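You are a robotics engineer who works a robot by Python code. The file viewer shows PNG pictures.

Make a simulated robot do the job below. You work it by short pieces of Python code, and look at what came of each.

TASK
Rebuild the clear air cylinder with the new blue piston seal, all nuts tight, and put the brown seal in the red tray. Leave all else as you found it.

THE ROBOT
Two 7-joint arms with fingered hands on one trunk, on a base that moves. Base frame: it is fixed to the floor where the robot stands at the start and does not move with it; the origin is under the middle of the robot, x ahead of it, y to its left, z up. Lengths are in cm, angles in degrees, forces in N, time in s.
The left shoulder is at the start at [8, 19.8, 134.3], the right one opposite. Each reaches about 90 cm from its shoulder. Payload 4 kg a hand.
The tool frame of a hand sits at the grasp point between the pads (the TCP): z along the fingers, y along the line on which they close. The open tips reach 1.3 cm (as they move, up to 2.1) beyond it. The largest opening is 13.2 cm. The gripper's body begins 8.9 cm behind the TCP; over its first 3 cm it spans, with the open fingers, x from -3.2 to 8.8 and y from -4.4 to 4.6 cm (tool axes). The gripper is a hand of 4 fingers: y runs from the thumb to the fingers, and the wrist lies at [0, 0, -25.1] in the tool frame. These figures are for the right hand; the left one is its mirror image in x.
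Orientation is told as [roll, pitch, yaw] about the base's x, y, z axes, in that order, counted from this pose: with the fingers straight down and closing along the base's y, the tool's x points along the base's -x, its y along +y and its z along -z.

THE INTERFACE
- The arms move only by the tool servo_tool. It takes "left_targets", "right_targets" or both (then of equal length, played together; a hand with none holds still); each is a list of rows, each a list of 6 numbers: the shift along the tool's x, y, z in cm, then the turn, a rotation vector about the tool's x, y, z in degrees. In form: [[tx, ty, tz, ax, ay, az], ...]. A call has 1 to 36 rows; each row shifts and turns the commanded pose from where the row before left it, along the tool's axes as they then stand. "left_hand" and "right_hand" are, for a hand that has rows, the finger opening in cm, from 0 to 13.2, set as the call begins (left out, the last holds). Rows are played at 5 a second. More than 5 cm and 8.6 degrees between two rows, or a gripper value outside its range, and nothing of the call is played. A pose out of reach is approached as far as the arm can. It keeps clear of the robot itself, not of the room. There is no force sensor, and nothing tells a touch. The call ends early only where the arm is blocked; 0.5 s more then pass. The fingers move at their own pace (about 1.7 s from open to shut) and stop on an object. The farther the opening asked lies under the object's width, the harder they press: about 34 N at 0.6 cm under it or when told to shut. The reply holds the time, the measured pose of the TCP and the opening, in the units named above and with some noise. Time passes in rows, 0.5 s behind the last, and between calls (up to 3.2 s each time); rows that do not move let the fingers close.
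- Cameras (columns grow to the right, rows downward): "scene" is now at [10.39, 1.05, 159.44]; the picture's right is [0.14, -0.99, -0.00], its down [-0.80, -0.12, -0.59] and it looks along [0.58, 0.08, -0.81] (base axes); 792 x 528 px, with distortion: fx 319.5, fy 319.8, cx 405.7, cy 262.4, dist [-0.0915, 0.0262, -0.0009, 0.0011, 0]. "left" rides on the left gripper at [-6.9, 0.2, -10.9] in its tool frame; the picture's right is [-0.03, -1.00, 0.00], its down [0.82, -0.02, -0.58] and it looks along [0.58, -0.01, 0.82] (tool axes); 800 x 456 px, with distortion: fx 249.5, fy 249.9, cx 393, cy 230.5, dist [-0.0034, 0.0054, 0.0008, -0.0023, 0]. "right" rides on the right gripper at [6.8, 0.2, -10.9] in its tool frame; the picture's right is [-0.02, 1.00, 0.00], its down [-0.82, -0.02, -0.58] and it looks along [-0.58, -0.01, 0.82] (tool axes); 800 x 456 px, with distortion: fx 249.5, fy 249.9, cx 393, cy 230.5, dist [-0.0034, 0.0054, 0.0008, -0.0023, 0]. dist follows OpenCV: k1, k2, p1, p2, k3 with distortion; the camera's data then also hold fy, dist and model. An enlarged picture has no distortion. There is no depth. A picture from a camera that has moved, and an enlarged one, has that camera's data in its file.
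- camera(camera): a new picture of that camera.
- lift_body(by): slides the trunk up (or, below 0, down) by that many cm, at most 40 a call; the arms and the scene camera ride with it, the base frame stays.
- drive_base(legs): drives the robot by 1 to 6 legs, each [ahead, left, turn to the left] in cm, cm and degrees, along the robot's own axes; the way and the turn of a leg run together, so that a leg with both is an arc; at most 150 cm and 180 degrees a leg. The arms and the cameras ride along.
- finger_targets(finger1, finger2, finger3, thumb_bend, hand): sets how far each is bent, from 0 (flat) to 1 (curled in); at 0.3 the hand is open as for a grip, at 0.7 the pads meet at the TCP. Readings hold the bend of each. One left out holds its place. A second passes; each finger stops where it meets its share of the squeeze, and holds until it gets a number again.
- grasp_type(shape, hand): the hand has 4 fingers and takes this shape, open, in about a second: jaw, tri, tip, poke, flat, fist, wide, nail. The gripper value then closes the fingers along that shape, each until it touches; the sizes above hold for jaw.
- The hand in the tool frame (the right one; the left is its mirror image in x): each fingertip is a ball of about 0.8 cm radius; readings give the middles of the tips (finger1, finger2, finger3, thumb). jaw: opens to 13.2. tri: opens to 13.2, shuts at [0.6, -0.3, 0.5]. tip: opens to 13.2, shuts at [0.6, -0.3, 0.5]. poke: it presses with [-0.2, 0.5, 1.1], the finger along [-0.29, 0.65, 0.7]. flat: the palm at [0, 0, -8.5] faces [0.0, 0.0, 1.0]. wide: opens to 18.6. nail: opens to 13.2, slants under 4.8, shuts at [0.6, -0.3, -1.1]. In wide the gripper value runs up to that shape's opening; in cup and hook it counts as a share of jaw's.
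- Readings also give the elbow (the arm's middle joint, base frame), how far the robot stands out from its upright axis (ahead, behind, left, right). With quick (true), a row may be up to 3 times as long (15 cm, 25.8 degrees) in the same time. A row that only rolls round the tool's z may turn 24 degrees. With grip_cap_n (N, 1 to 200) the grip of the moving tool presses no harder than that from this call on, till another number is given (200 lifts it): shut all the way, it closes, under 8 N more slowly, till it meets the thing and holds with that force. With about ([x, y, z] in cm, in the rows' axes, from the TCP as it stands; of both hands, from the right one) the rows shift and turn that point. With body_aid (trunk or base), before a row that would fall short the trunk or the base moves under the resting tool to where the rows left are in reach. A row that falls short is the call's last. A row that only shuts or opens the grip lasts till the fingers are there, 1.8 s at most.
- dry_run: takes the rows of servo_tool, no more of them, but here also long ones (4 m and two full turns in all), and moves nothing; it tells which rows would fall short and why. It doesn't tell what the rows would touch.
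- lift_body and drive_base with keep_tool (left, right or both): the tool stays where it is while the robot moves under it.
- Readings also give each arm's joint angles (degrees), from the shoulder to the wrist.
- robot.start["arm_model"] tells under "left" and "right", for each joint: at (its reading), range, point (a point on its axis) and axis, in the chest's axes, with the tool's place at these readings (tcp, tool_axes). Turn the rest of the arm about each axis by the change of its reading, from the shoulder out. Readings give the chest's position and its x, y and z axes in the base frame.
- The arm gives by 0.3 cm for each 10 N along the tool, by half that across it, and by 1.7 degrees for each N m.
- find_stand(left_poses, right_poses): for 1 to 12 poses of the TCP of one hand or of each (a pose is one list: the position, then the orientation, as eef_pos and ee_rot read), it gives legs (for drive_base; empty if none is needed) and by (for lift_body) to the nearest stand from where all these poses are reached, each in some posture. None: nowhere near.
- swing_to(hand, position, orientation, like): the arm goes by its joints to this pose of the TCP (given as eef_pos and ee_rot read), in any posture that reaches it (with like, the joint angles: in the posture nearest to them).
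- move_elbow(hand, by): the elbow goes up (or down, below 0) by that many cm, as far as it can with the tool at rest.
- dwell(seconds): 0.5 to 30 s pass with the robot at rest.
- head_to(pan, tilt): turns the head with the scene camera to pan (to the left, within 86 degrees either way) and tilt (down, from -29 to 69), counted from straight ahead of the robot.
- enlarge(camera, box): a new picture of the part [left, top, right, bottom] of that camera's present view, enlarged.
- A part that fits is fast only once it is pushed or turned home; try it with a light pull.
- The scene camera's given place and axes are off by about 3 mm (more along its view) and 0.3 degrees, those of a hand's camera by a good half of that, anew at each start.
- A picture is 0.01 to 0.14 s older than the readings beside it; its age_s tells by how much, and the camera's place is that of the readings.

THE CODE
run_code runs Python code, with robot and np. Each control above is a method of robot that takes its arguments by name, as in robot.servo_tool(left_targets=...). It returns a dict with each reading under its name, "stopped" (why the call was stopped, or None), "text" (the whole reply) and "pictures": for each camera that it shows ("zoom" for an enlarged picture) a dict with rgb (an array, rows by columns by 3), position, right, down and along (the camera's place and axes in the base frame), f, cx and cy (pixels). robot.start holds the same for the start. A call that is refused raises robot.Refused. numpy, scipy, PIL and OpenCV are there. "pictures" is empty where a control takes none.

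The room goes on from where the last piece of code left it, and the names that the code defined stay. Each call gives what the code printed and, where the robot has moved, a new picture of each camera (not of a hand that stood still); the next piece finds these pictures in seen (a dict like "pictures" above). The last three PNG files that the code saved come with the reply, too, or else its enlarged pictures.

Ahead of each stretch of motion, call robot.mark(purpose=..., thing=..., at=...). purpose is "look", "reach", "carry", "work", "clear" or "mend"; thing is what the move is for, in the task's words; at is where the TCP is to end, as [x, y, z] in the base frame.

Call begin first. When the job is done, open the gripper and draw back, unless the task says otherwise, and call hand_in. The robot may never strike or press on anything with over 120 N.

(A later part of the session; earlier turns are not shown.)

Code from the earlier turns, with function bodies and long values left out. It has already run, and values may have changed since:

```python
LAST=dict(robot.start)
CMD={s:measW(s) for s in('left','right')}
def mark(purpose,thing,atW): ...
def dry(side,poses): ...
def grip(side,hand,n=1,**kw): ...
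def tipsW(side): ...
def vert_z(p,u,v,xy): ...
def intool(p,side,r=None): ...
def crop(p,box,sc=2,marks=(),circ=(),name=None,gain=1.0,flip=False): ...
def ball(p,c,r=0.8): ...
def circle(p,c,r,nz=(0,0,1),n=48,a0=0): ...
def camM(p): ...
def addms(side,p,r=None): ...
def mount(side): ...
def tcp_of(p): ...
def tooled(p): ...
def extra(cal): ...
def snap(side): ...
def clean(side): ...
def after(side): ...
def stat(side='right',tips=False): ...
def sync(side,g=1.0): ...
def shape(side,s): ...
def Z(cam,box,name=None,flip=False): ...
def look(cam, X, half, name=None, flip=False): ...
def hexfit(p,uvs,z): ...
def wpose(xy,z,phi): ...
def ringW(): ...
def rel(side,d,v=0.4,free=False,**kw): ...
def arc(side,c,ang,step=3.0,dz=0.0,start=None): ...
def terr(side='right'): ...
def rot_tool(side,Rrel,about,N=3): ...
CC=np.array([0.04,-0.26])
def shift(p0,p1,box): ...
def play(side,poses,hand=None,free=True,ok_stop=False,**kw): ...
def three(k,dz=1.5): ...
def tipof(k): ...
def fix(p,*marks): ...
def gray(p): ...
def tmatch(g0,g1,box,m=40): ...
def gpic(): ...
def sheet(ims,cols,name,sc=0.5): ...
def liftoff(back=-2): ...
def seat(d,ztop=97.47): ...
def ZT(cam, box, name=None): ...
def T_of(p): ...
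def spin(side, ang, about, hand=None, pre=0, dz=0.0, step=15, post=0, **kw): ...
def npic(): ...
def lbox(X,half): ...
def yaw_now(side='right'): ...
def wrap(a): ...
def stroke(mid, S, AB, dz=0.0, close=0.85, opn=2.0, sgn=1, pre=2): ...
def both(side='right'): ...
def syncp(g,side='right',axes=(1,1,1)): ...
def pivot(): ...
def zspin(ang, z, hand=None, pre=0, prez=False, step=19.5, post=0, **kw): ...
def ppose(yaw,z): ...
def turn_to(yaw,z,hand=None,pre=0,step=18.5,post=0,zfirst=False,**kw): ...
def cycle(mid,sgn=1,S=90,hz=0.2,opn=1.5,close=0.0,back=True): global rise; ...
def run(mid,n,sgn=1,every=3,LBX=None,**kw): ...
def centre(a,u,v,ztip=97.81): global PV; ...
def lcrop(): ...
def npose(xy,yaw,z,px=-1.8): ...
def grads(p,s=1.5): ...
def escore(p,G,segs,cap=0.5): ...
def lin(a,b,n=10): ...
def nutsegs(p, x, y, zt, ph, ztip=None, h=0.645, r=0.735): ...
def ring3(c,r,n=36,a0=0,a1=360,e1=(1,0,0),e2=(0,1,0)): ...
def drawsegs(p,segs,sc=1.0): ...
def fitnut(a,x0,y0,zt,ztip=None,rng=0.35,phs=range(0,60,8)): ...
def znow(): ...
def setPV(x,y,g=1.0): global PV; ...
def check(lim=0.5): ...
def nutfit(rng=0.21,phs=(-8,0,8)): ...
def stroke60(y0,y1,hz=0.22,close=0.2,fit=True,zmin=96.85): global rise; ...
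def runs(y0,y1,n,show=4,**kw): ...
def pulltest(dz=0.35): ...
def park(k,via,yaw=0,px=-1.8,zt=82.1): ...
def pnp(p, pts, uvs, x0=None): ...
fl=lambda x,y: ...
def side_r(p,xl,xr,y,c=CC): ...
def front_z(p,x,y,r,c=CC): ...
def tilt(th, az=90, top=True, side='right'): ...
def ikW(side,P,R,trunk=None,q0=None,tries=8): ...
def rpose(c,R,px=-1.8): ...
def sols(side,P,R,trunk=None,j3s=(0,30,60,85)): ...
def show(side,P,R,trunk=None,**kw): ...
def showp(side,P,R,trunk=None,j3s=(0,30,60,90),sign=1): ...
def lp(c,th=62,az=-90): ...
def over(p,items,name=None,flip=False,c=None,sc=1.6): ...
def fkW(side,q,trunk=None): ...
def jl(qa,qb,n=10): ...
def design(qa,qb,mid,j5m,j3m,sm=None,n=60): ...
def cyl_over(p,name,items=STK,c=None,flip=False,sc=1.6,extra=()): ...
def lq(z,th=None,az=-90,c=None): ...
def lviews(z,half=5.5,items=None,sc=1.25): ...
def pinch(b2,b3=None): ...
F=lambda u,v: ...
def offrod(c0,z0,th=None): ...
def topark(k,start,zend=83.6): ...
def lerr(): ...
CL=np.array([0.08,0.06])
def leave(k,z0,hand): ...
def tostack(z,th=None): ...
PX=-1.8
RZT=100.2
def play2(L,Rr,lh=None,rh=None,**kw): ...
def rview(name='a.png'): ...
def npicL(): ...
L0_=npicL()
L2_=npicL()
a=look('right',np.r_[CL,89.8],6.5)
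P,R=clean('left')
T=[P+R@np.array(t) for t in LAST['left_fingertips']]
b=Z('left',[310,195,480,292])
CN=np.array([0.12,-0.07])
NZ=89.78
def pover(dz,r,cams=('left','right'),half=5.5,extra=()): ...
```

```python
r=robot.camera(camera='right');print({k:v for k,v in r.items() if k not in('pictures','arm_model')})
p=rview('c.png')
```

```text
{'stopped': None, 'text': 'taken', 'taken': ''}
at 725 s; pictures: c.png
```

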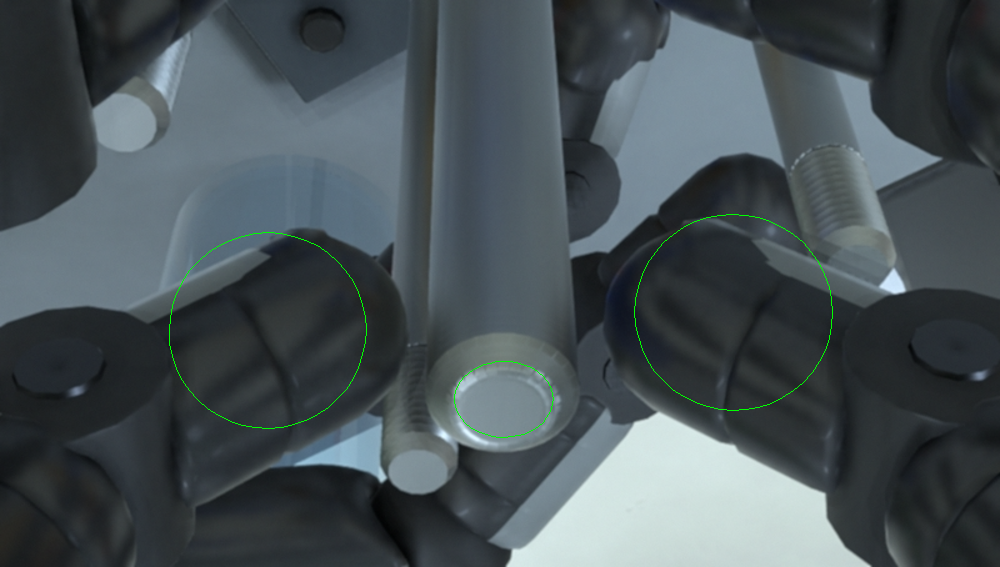

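```python
mark('work','brass nut',ppose(60,RZT)[0])
pinch(0.622)
L0_=npicL()
play('right',[ppose(a,RZT) for a in(150,150,140,120,100,80,60)],hand=0.7,free=False,quick=True)
print(LAST['right_fingertips'],both()-CMD['right'][0],LAST['left_fingertips'][1:3]);R1_=rview('b.png');L1_=npicL()
grip('right',2.4);print(LAST['right_fingertips'],LAST['left_fingertips'][1:3])
L2_=npicL();rview('c.png')
sheet([L0_['rgb'],L1_['rgb'],L2_['rgb']],2,'a.png',1.0)
```

```text
tips [[1.83, 2.23, 0.57], [1.81, -2.24, 0.68]] [0.48, 0.61, 0.61, 0.48] 7.49 None
[[1.79, 1.08, 0.47], [-1.76, 1.27, 0.58], [-1.79, -1.26, 0.64], [1.83, -1.23, 0.49]] [-0.13 -0.02  0.  ] [[1.83, 2.23, 0.57], [1.81, -2.24, 0.68]]
[[1.83, 1.99, 0.47], [-1.77, 2.04, 0.51], [-1.76, -2.18, 0.48], [1.83, -1.96, 0.54]] [[1.83, 2.23, 0.57], [1.81, -2.24, 0.68]]
at 730 s; pictures: scene, right, b.png, c.png, a.png
```

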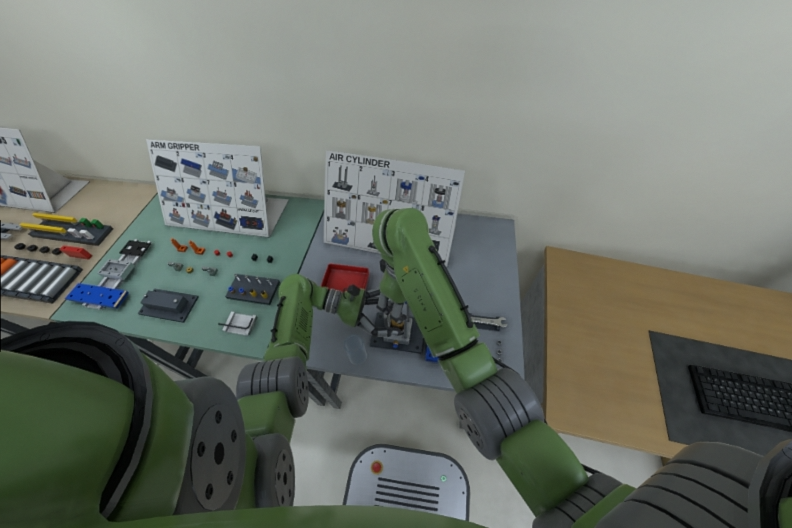

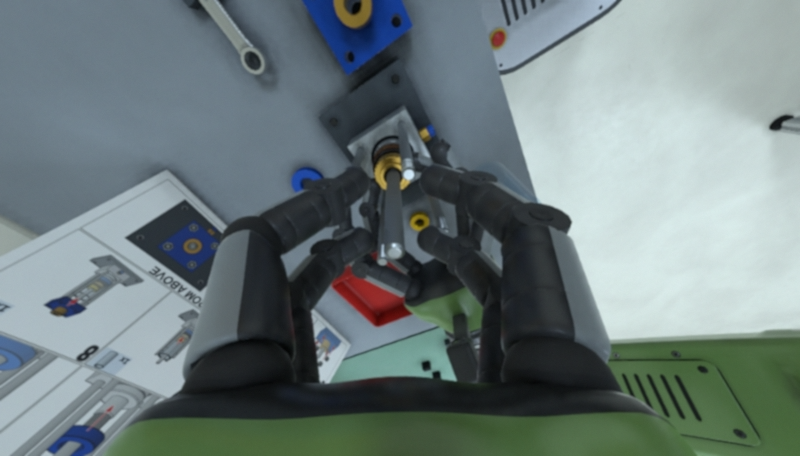

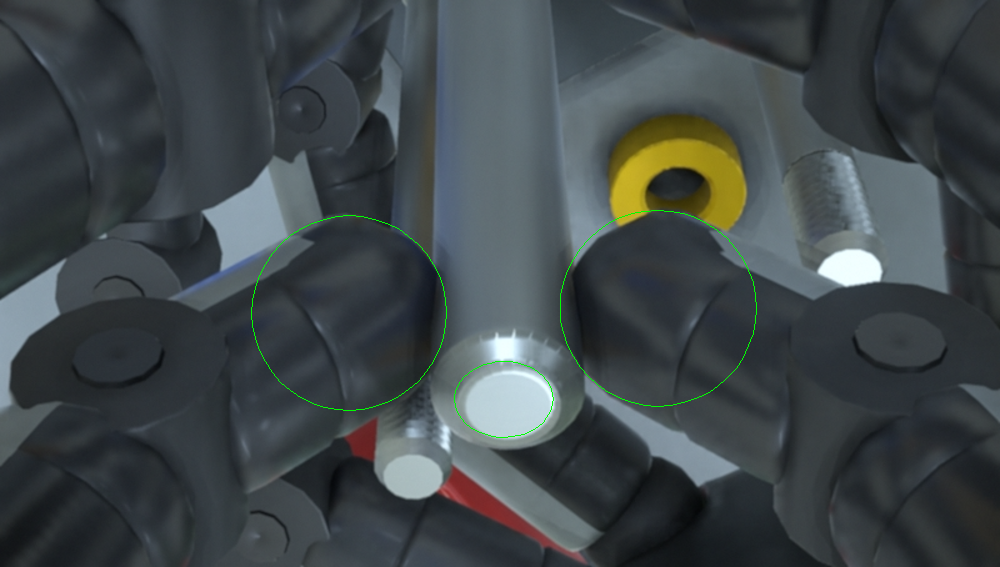

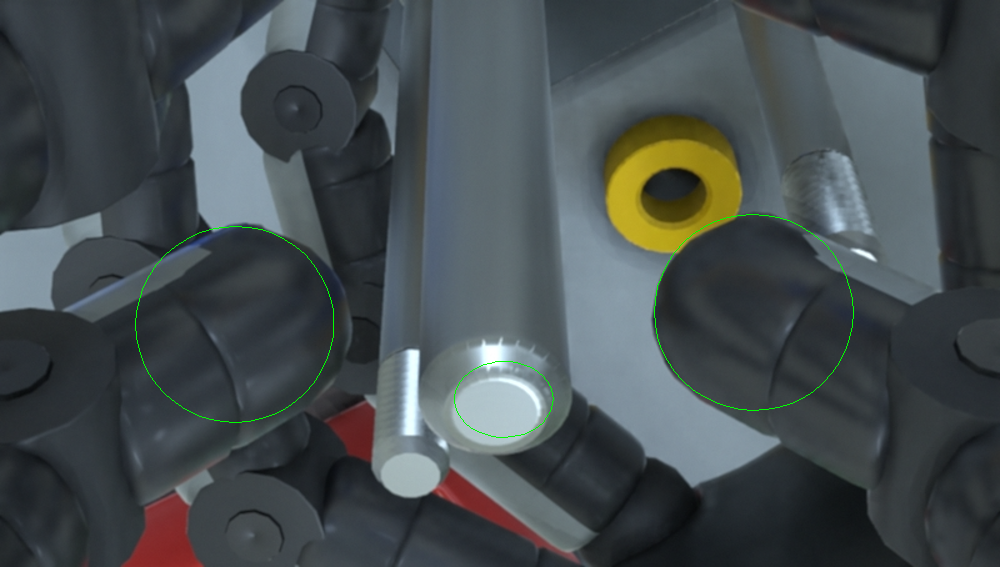

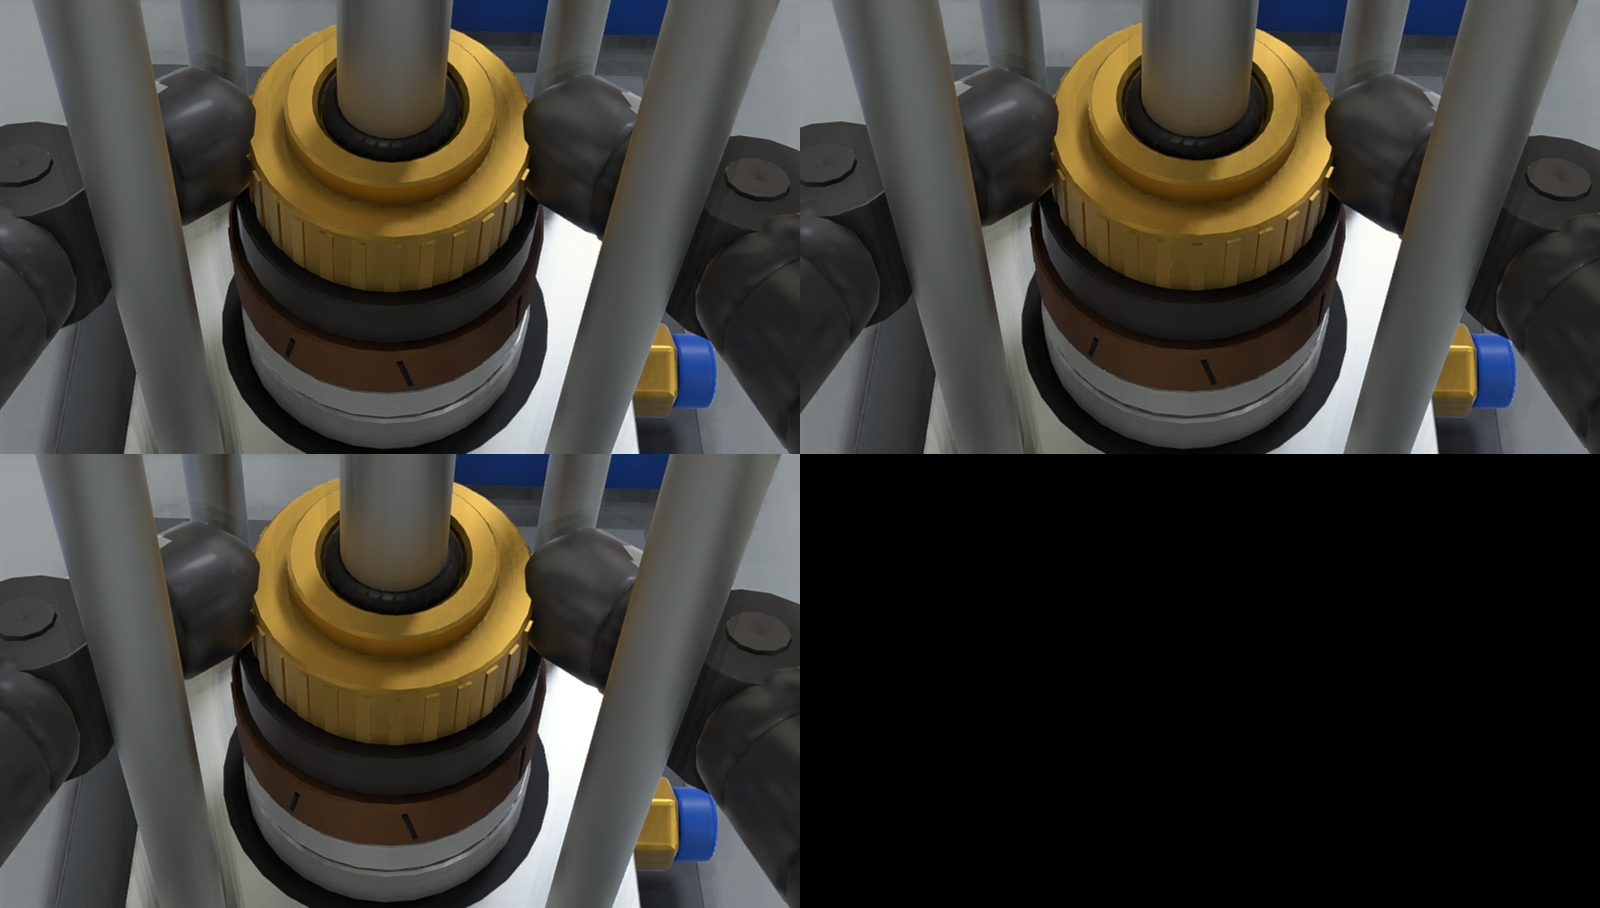

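```python
pinch(0.575)
L0_=npicL()
play('right',[ppose(a,RZT) for a in(60,60,60,70,83,95)],hand=0.7,free=False,quick=True)
print(LAST['right_fingertips'],both()-CMD['right'][0]);R1_=rview('b.png');L1_=npicL()
grip('right',2.4)
sheet([L0_['rgb'],L1_['rgb']],2,'a.png',1.0)
```

```text
tips [[1.86, 3.0, 0.48], [1.73, -3.01, 0.63]] [0.48, 0.57, 0.56, 0.48] 7.49 None
[[1.74, 1.11, 0.5], [-1.78, 1.26, 0.61], [-1.77, -1.23, 0.66], [1.72, -1.09, 0.5]] [-0.03  0.04  0.04]
at 734 s; pictures: scene, right, b.png, a.png
```

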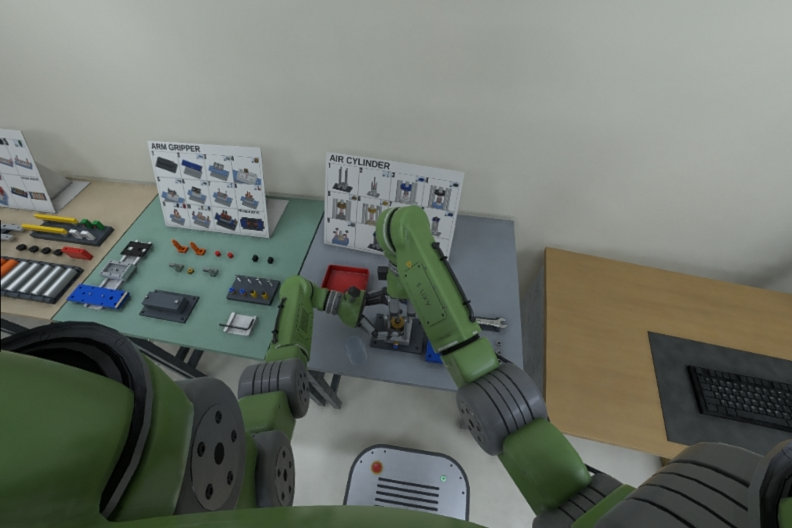

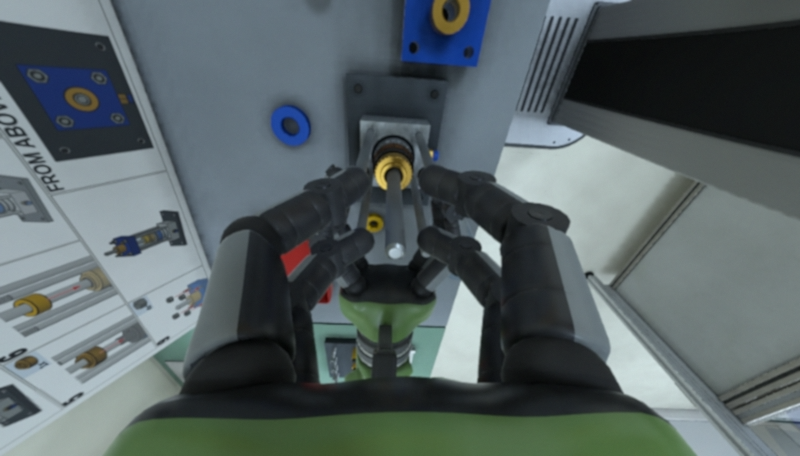

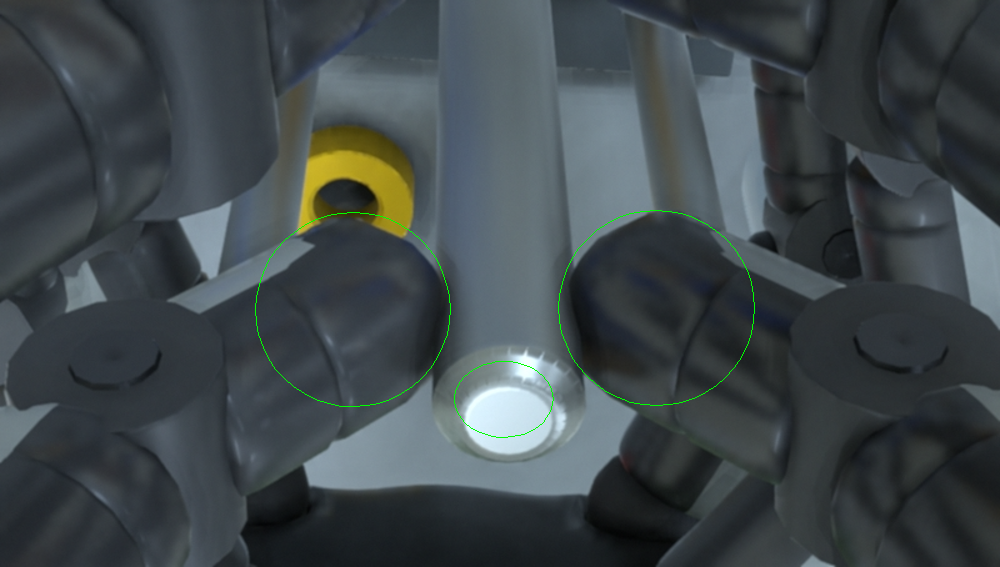

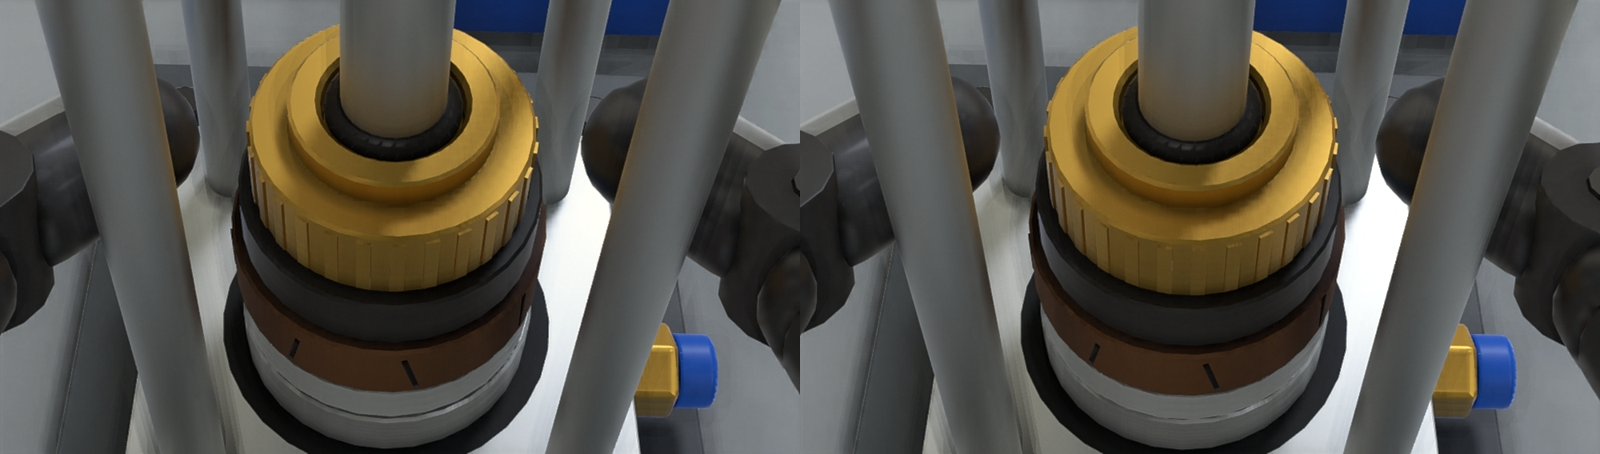

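```python
def lq2(c,z,th,az):
    R=tilt(th,az,True,'left');return np.r_[c,z]-R@np.array([1.8,0,0.63]),R
NC=np.array([0.12,-0.25]);NZ=89.72;NTH=65
mark('reach','brass nut',lq2(NC,NZ,NTH,-102)[0])
ps=[lq2(NC,NZ,75-10*s,-90-12*s) for s in(.25,.6,.85,1)];dry('left',ps)
play('left',ps,free=False,grip_cap_n=200);stat('left',True)
pover(0.3,1.68,extra=[(0.65,1.15)],half=7)
```

```text
every row is in reach
left t 735.3 pos [ 0.08 -0.3  91.51] rpy [  -0.23  -64.91 -101.92] err [ 0.    0.14 -0.1 ] [ 0.1   0.08 -0.13] open 7.49 j [  14.    3.   43.   29.  107. -134.   23.] trunk 140.07 stop None
  tips [[-1.75, 4.5, 0.56], [1.86, 3.0, 0.48], [1.73, -3.01, 0.63], [-1.74, -4.5, 0.48]] [0.48, 0.57, 0.57, 0.48]
pinch centre [ 0.13 -0.04 89.65]
at 735 s; pictures: scene, left, a.png, b.png
```

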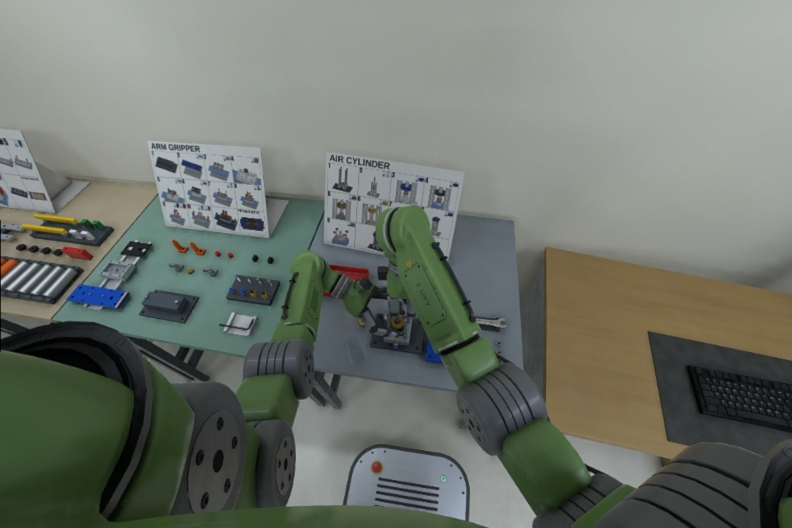

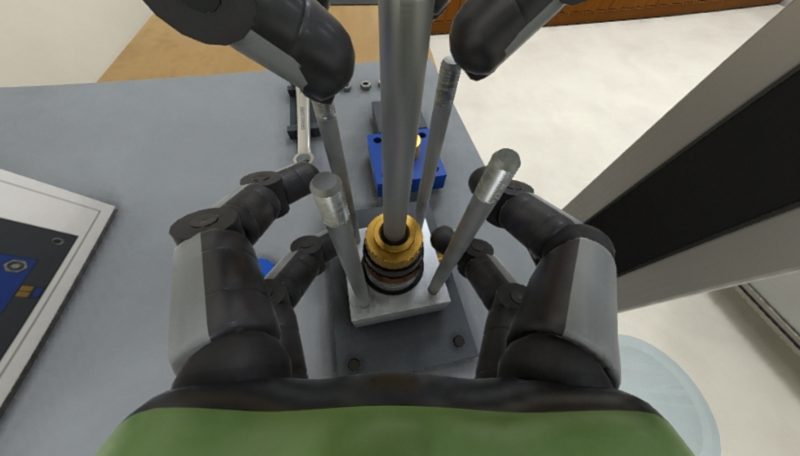

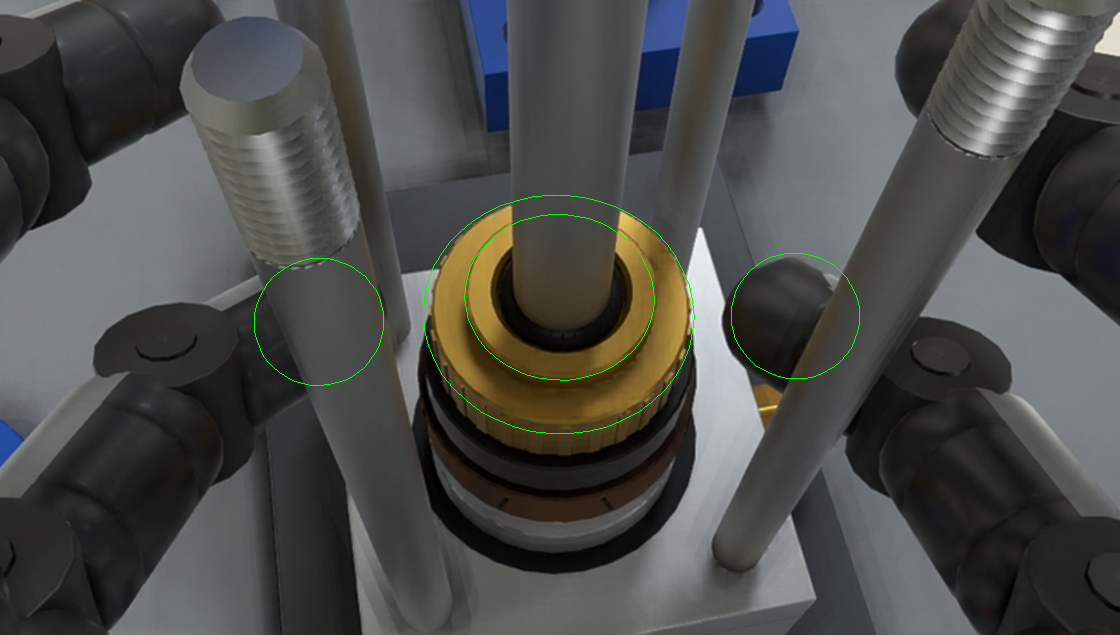

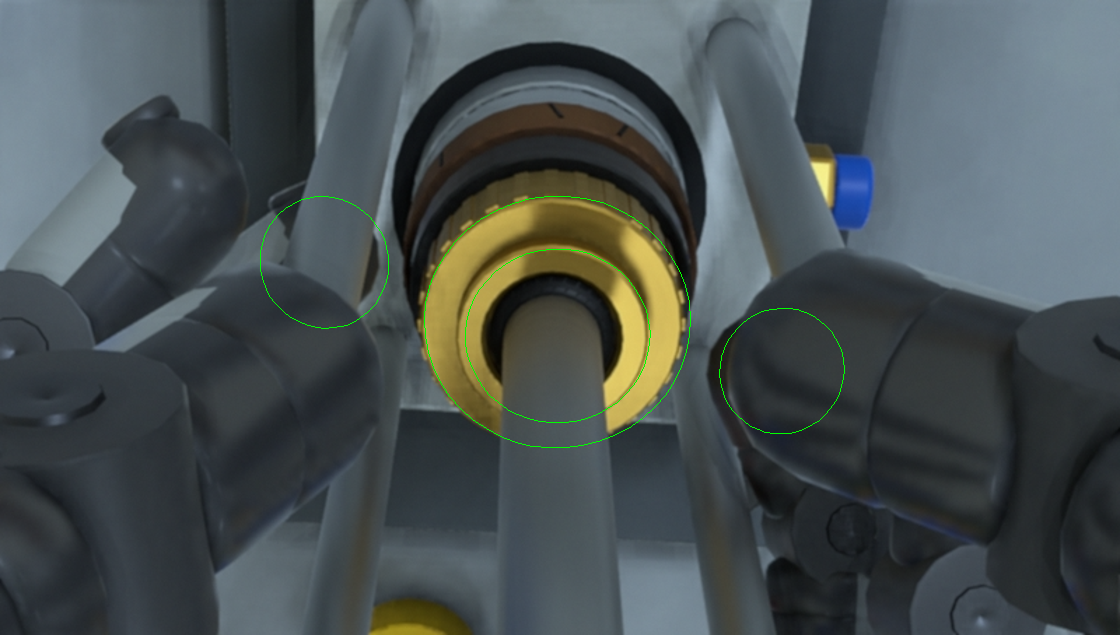

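```python
RBOX=[365,135,425,205]
def npicR(): return Z('right',[345,132,445,200])
mark('work','brass nut',lq2(NC,NZ,NTH,-78)[0])
a0=npicR()
pinch(0.66);a1=npicR();l1=npicL()
play('left',[lq2(NC,NZ,NTH,a) for a in(-94,-86,-78)],free=False);stat('left',True)
a2=npicR();l2=npicL()
pinch(0.575);a3=npicR()
sheet([a0['rgb'],a1['rgb'],a2['rgb'],a3['rgb']],2,'a.png',0.9);sheet([l1['rgb'],l2['rgb']],2,'b.png',0.9)
```

```text
tips [[1.8, 1.98, 0.74], [1.8, -2.35, 0.83]] [0.48, 0.62, 0.6, 0.48] 7.49 None
left t 737.4 pos [ 0.26 -0.42 91.76] rpy [  0.18 -64.81 -78.52] err [0.1  0.01 0.14] [ 0.2  -0.04 -0.36] open 7.49 j [  17.  -21.   52.   49.  100. -110.   23.] trunk 140.09 stop None
  tips [[-1.75, 4.5, 0.56], [1.77, 2.23, 0.76], [1.85, -1.75, 0.72], [-1.74, -4.5, 0.48]] [0.48, 0.61, 0.63, 0.48]
tips [[1.75, 2.99, 0.63], [1.87, -3.0, 0.47]] [0.48, 0.56, 0.57, 0.48] 7.49 None
at 740 s; pictures: scene, left, a.png, b.png
```

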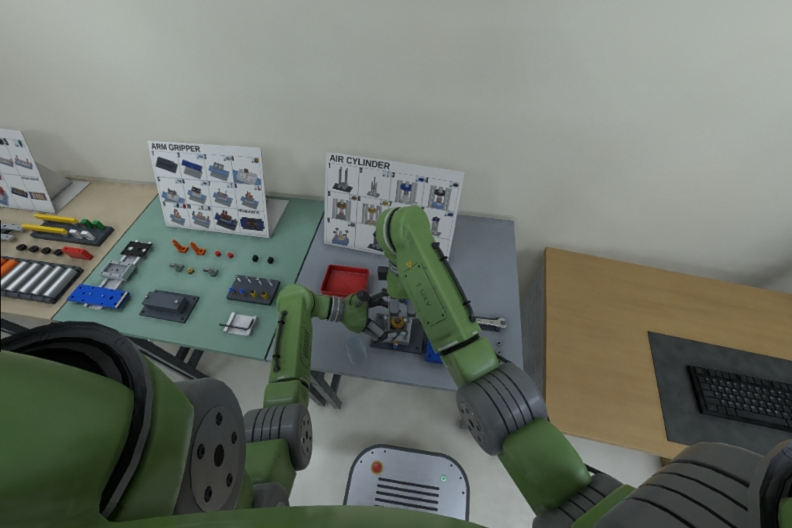

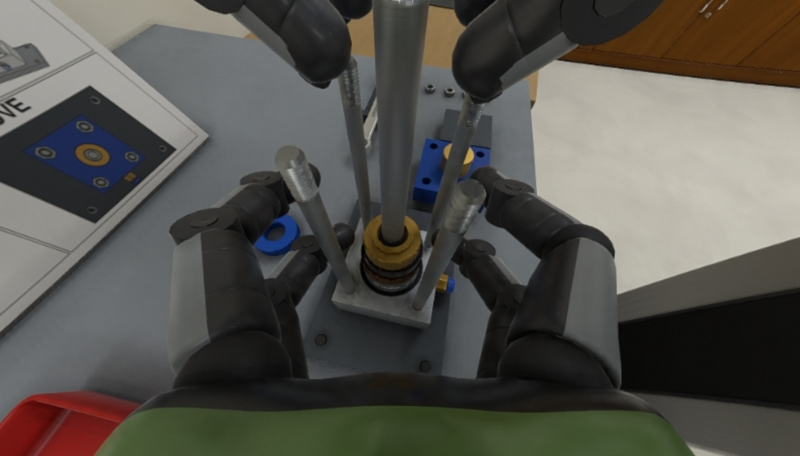

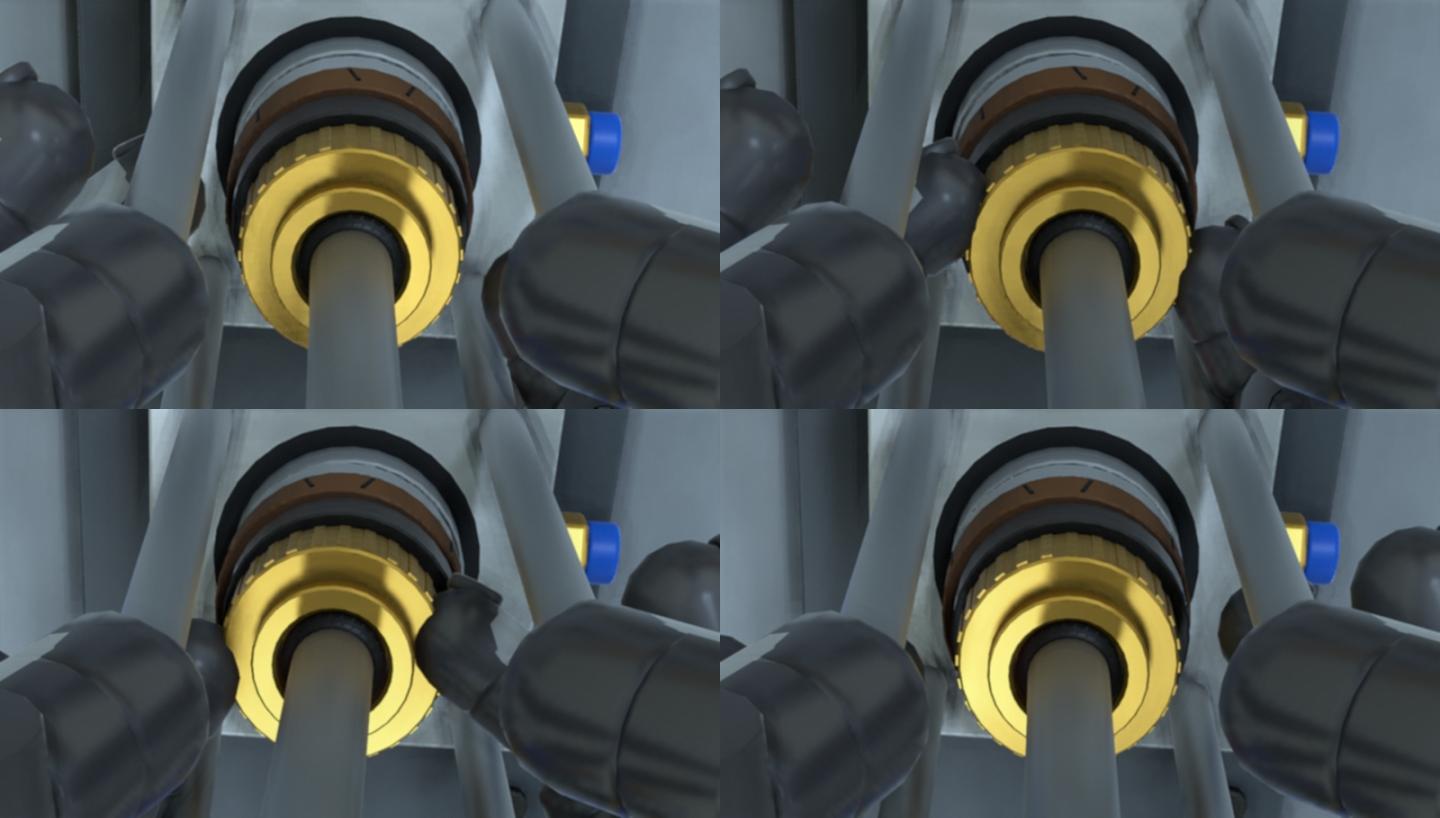

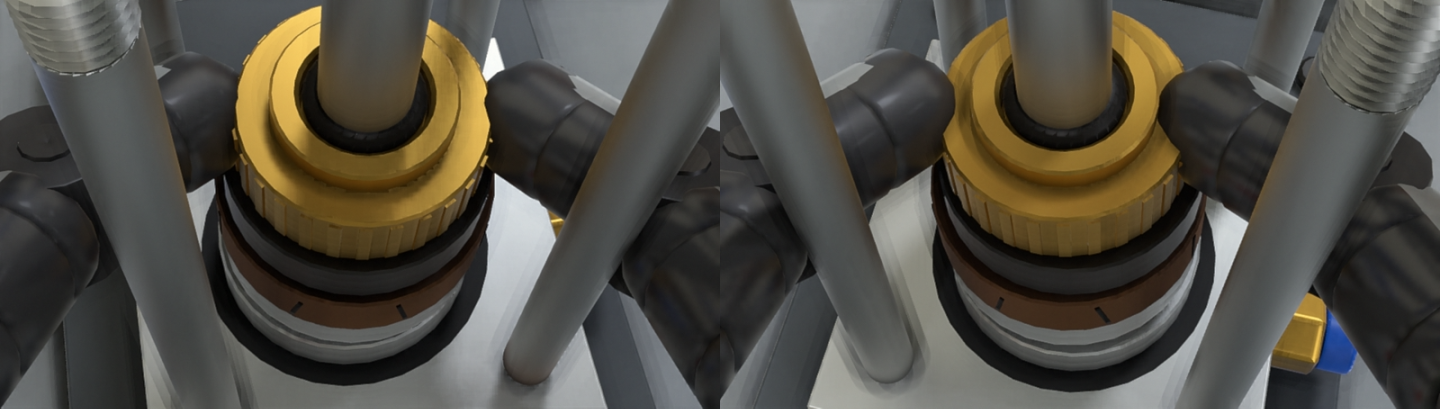

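```python
ims=[]
for p in (L0_,L1_):
    ims.append(crop(p,(310,100,480,180),5,gain=2.6))
for p in (L0_,L1_):
    ims.append(crop(p,(230,330,560,454),2.6,gain=1.3))
sheet(ims,2,'a.png',1.0)
b=Z('left',[368,215,418,262],'b.png');c=Z('left',[355,255,430,300],'c.png')
```

```text
at 740 s; pictures: a.png, b.png, c.png
```

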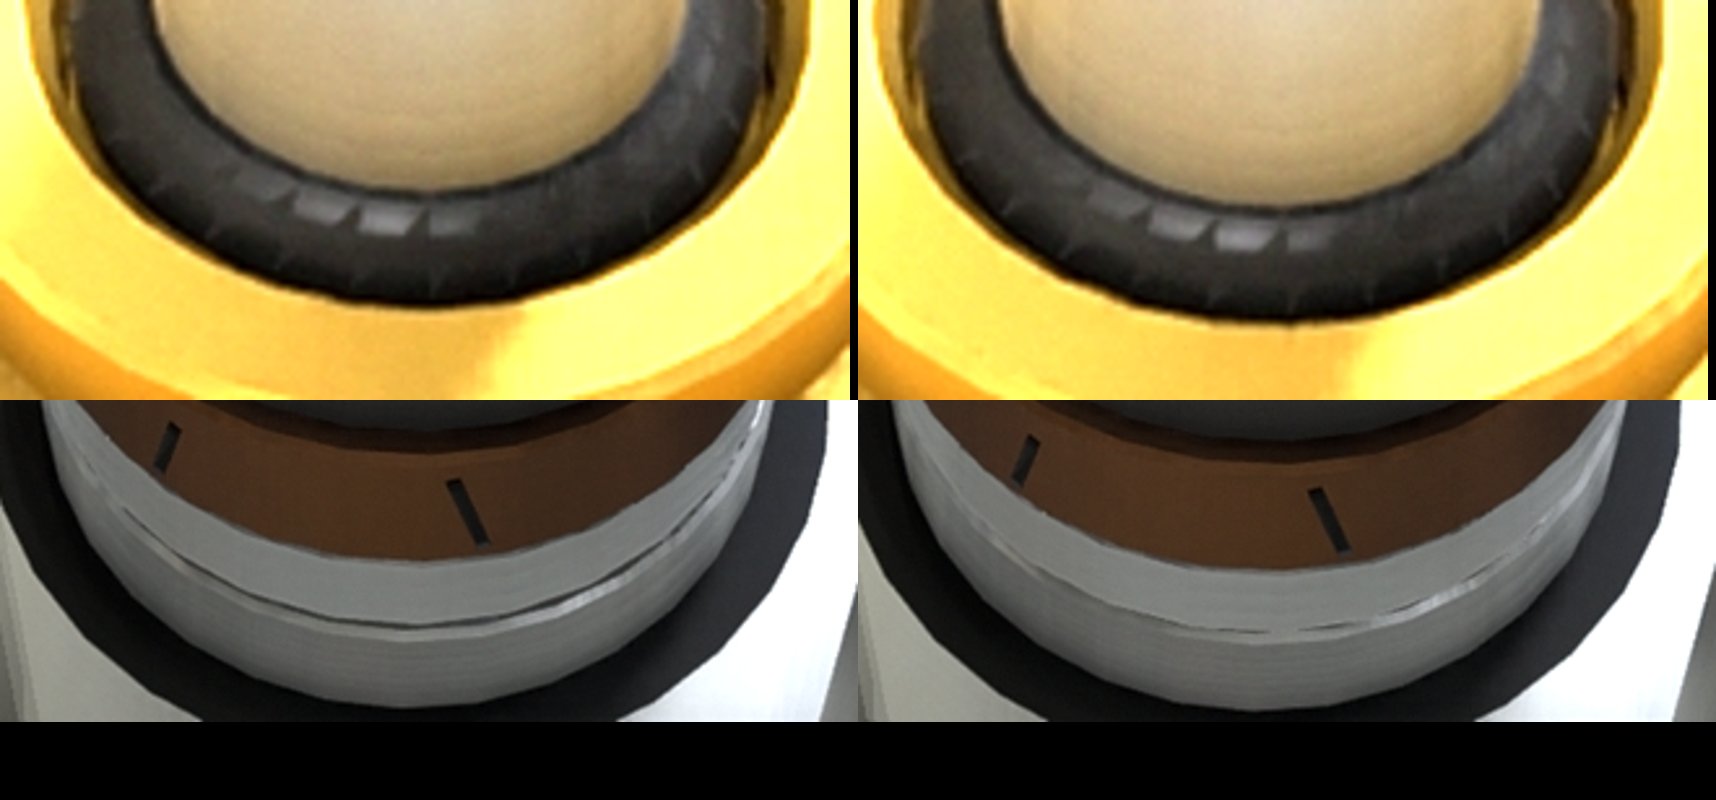

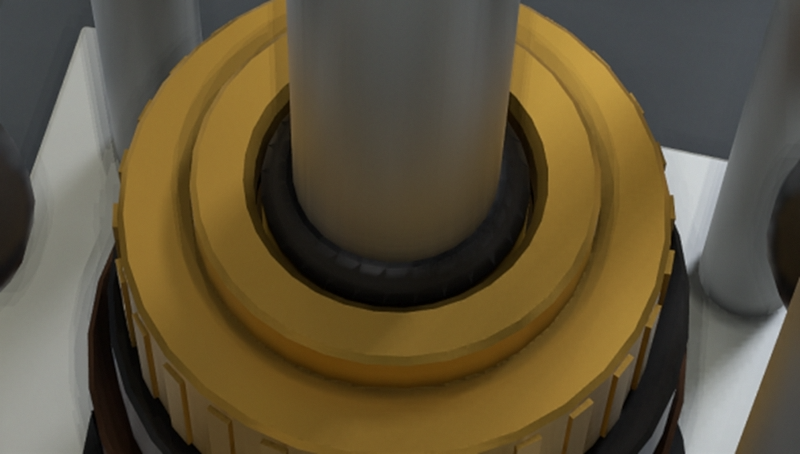

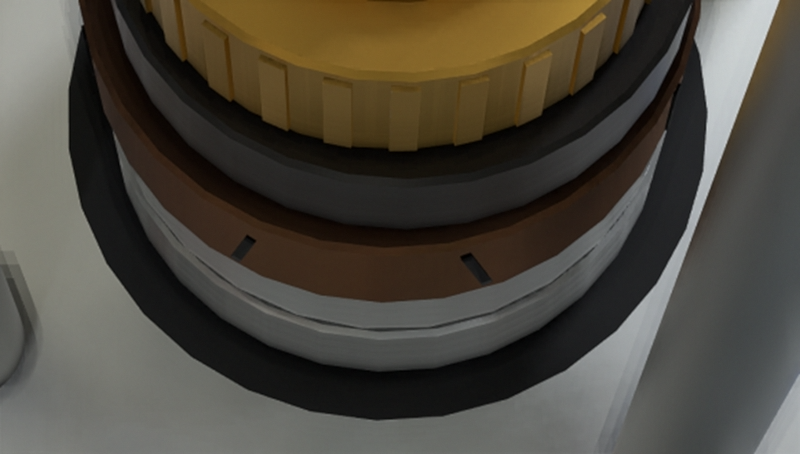

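```python
mark('reach','piston rod',ppose(90,100.6)[0])
shape('right','nail')
L=[lq2(NC,89.68,NTH,a) for a in(-82,-89,-96,-102)]
Rr=[ppose(a,z) for a,z in((93,101.0),(91,101.6),(90,101.8),(90,101.8),(90,101.8),(90,101.8),(90,101.7),(90,101.4),(90,101.2))]
play2(L,Rr,rh=0.1,grip_cap_n=200);stat('right',True);stat('left',True)
p=ZT('right',[345,215,445,272]);crop(p,(0,0,800,p['rgb'].shape[0]),1.25,circ=[circle(p,(PX,0,CMD['right'][0][2]-100.7),0.38)],name='a.png')
b=Z('left',[300,0,500,114],'b.png')
```

```text
right t 743.5 pos [  0.09  -1.85 101.11] rpy [ 0.15  0.04 89.9 ] err [-0.05  0.1  -0.09] [-0.04  0.15 -0.1 ] open 7.82 j [-35.  -3.  68.  45. 124. 143. -21.] trunk 139.37 stop None
  tips [[1.82, 4.65, 0.48], [-1.84, 4.04, 0.11], [-1.83, -4.44, 0.47], [1.78, -4.84, 0.55]] [0.47, 0.51, 0.47, 0.45]
left t 743.5 pos [ 0.06 -0.48 91.56] rpy [  -0.31  -65.06 -101.42] err [-0.02 -0.04 -0.02] [-0.04  0.14  0.29] open 7.49 j [  14.    1.   44.   30.  108. -134.   25.] trunk 139.37 stop None
  tips [[-1.75, 4.5, 0.56], [1.82, 3.0, 0.47], [1.87, -3.0, 0.47], [-1.74, -4.5, 0.48]] [0.48, 0.57, 0.57, 0.48]
at 746 s; pictures: scene, right, left, a.png, b.png
```

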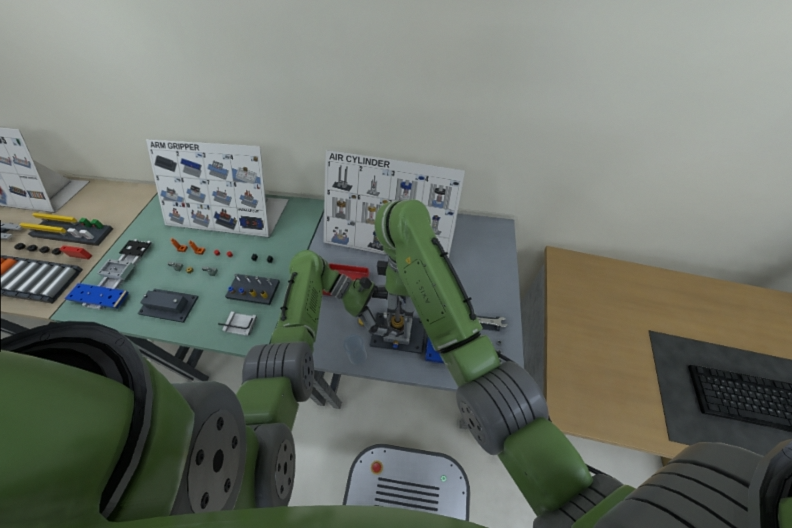

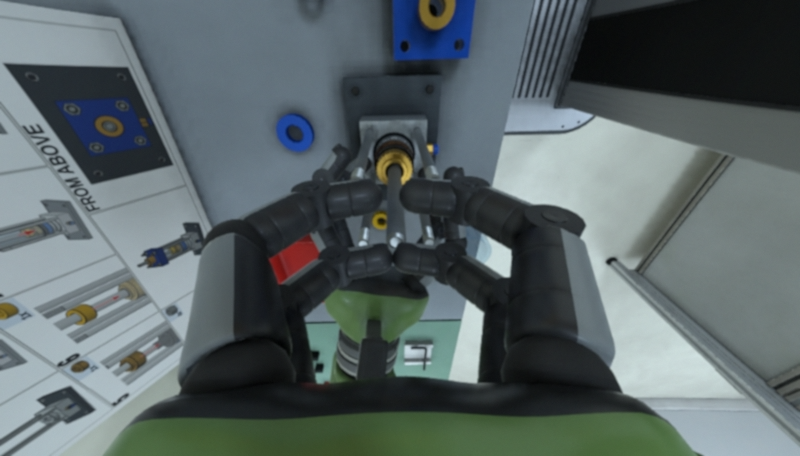

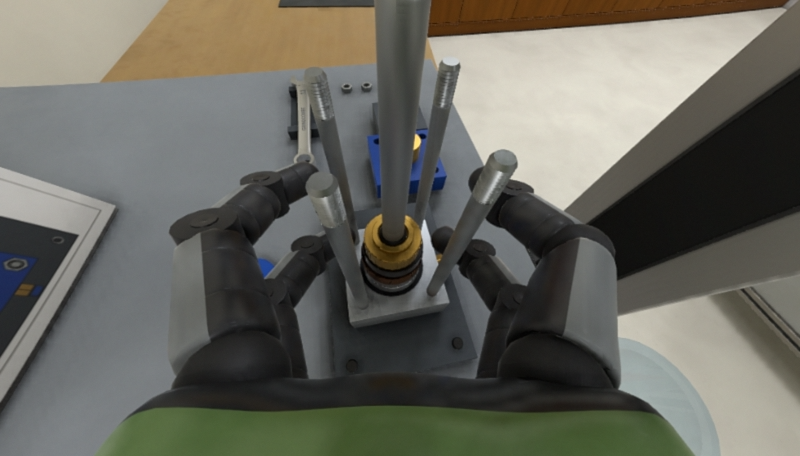

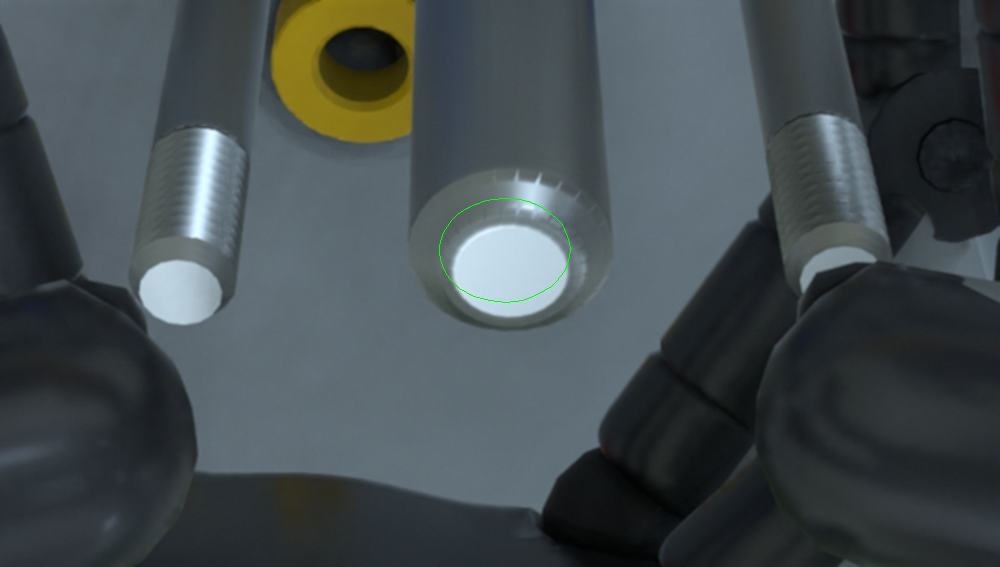

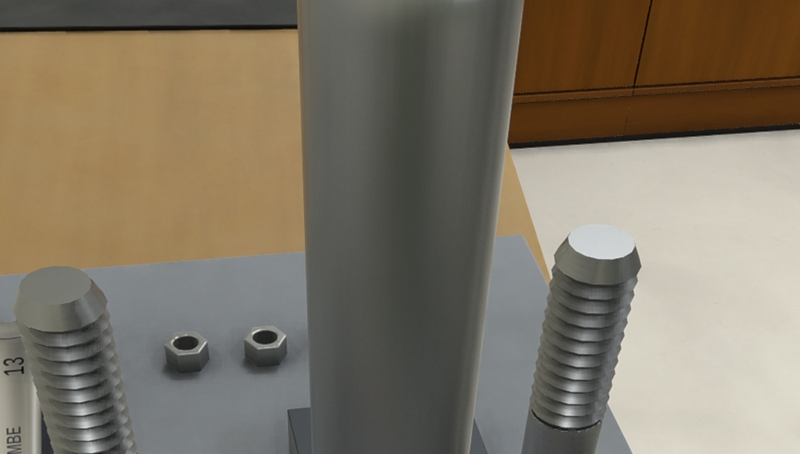

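```python
PV=np.array([0.14,-0.08])
mark('work','piston rod',ppose(90,99.4)[0])
play('right',[ppose(90,z) for z in(100.8,100.5,100.2,99.9)],free=False);stat('right',True);print(both()-CMD['right'][0])
p=ZT('right',[345,225,445,282],'a.png');b=Z('left',[300,0,500,114],'b.png')
```

```text
right t 747.2 pos [  0.19  -1.87 100.42] rpy [-0.26 -0.5  89.85] err [0.05 0.01 0.52] [ 0.5  -0.26 -0.15] open 0.0 j [-35.  -3.  67.  46. 125. 141. -20.] trunk 139.56 stop None
  tips [[1.81, 0.4, -1.22], [-1.84, 0.48, -1.17], [-1.84, -0.56, -1.27], [1.79, -0.56, -1.1]] [0.77, 0.77, 0.76, 0.87]
[0.01 0.07 0.52]
at 747 s; pictures: scene, right, a.png, b.png
```

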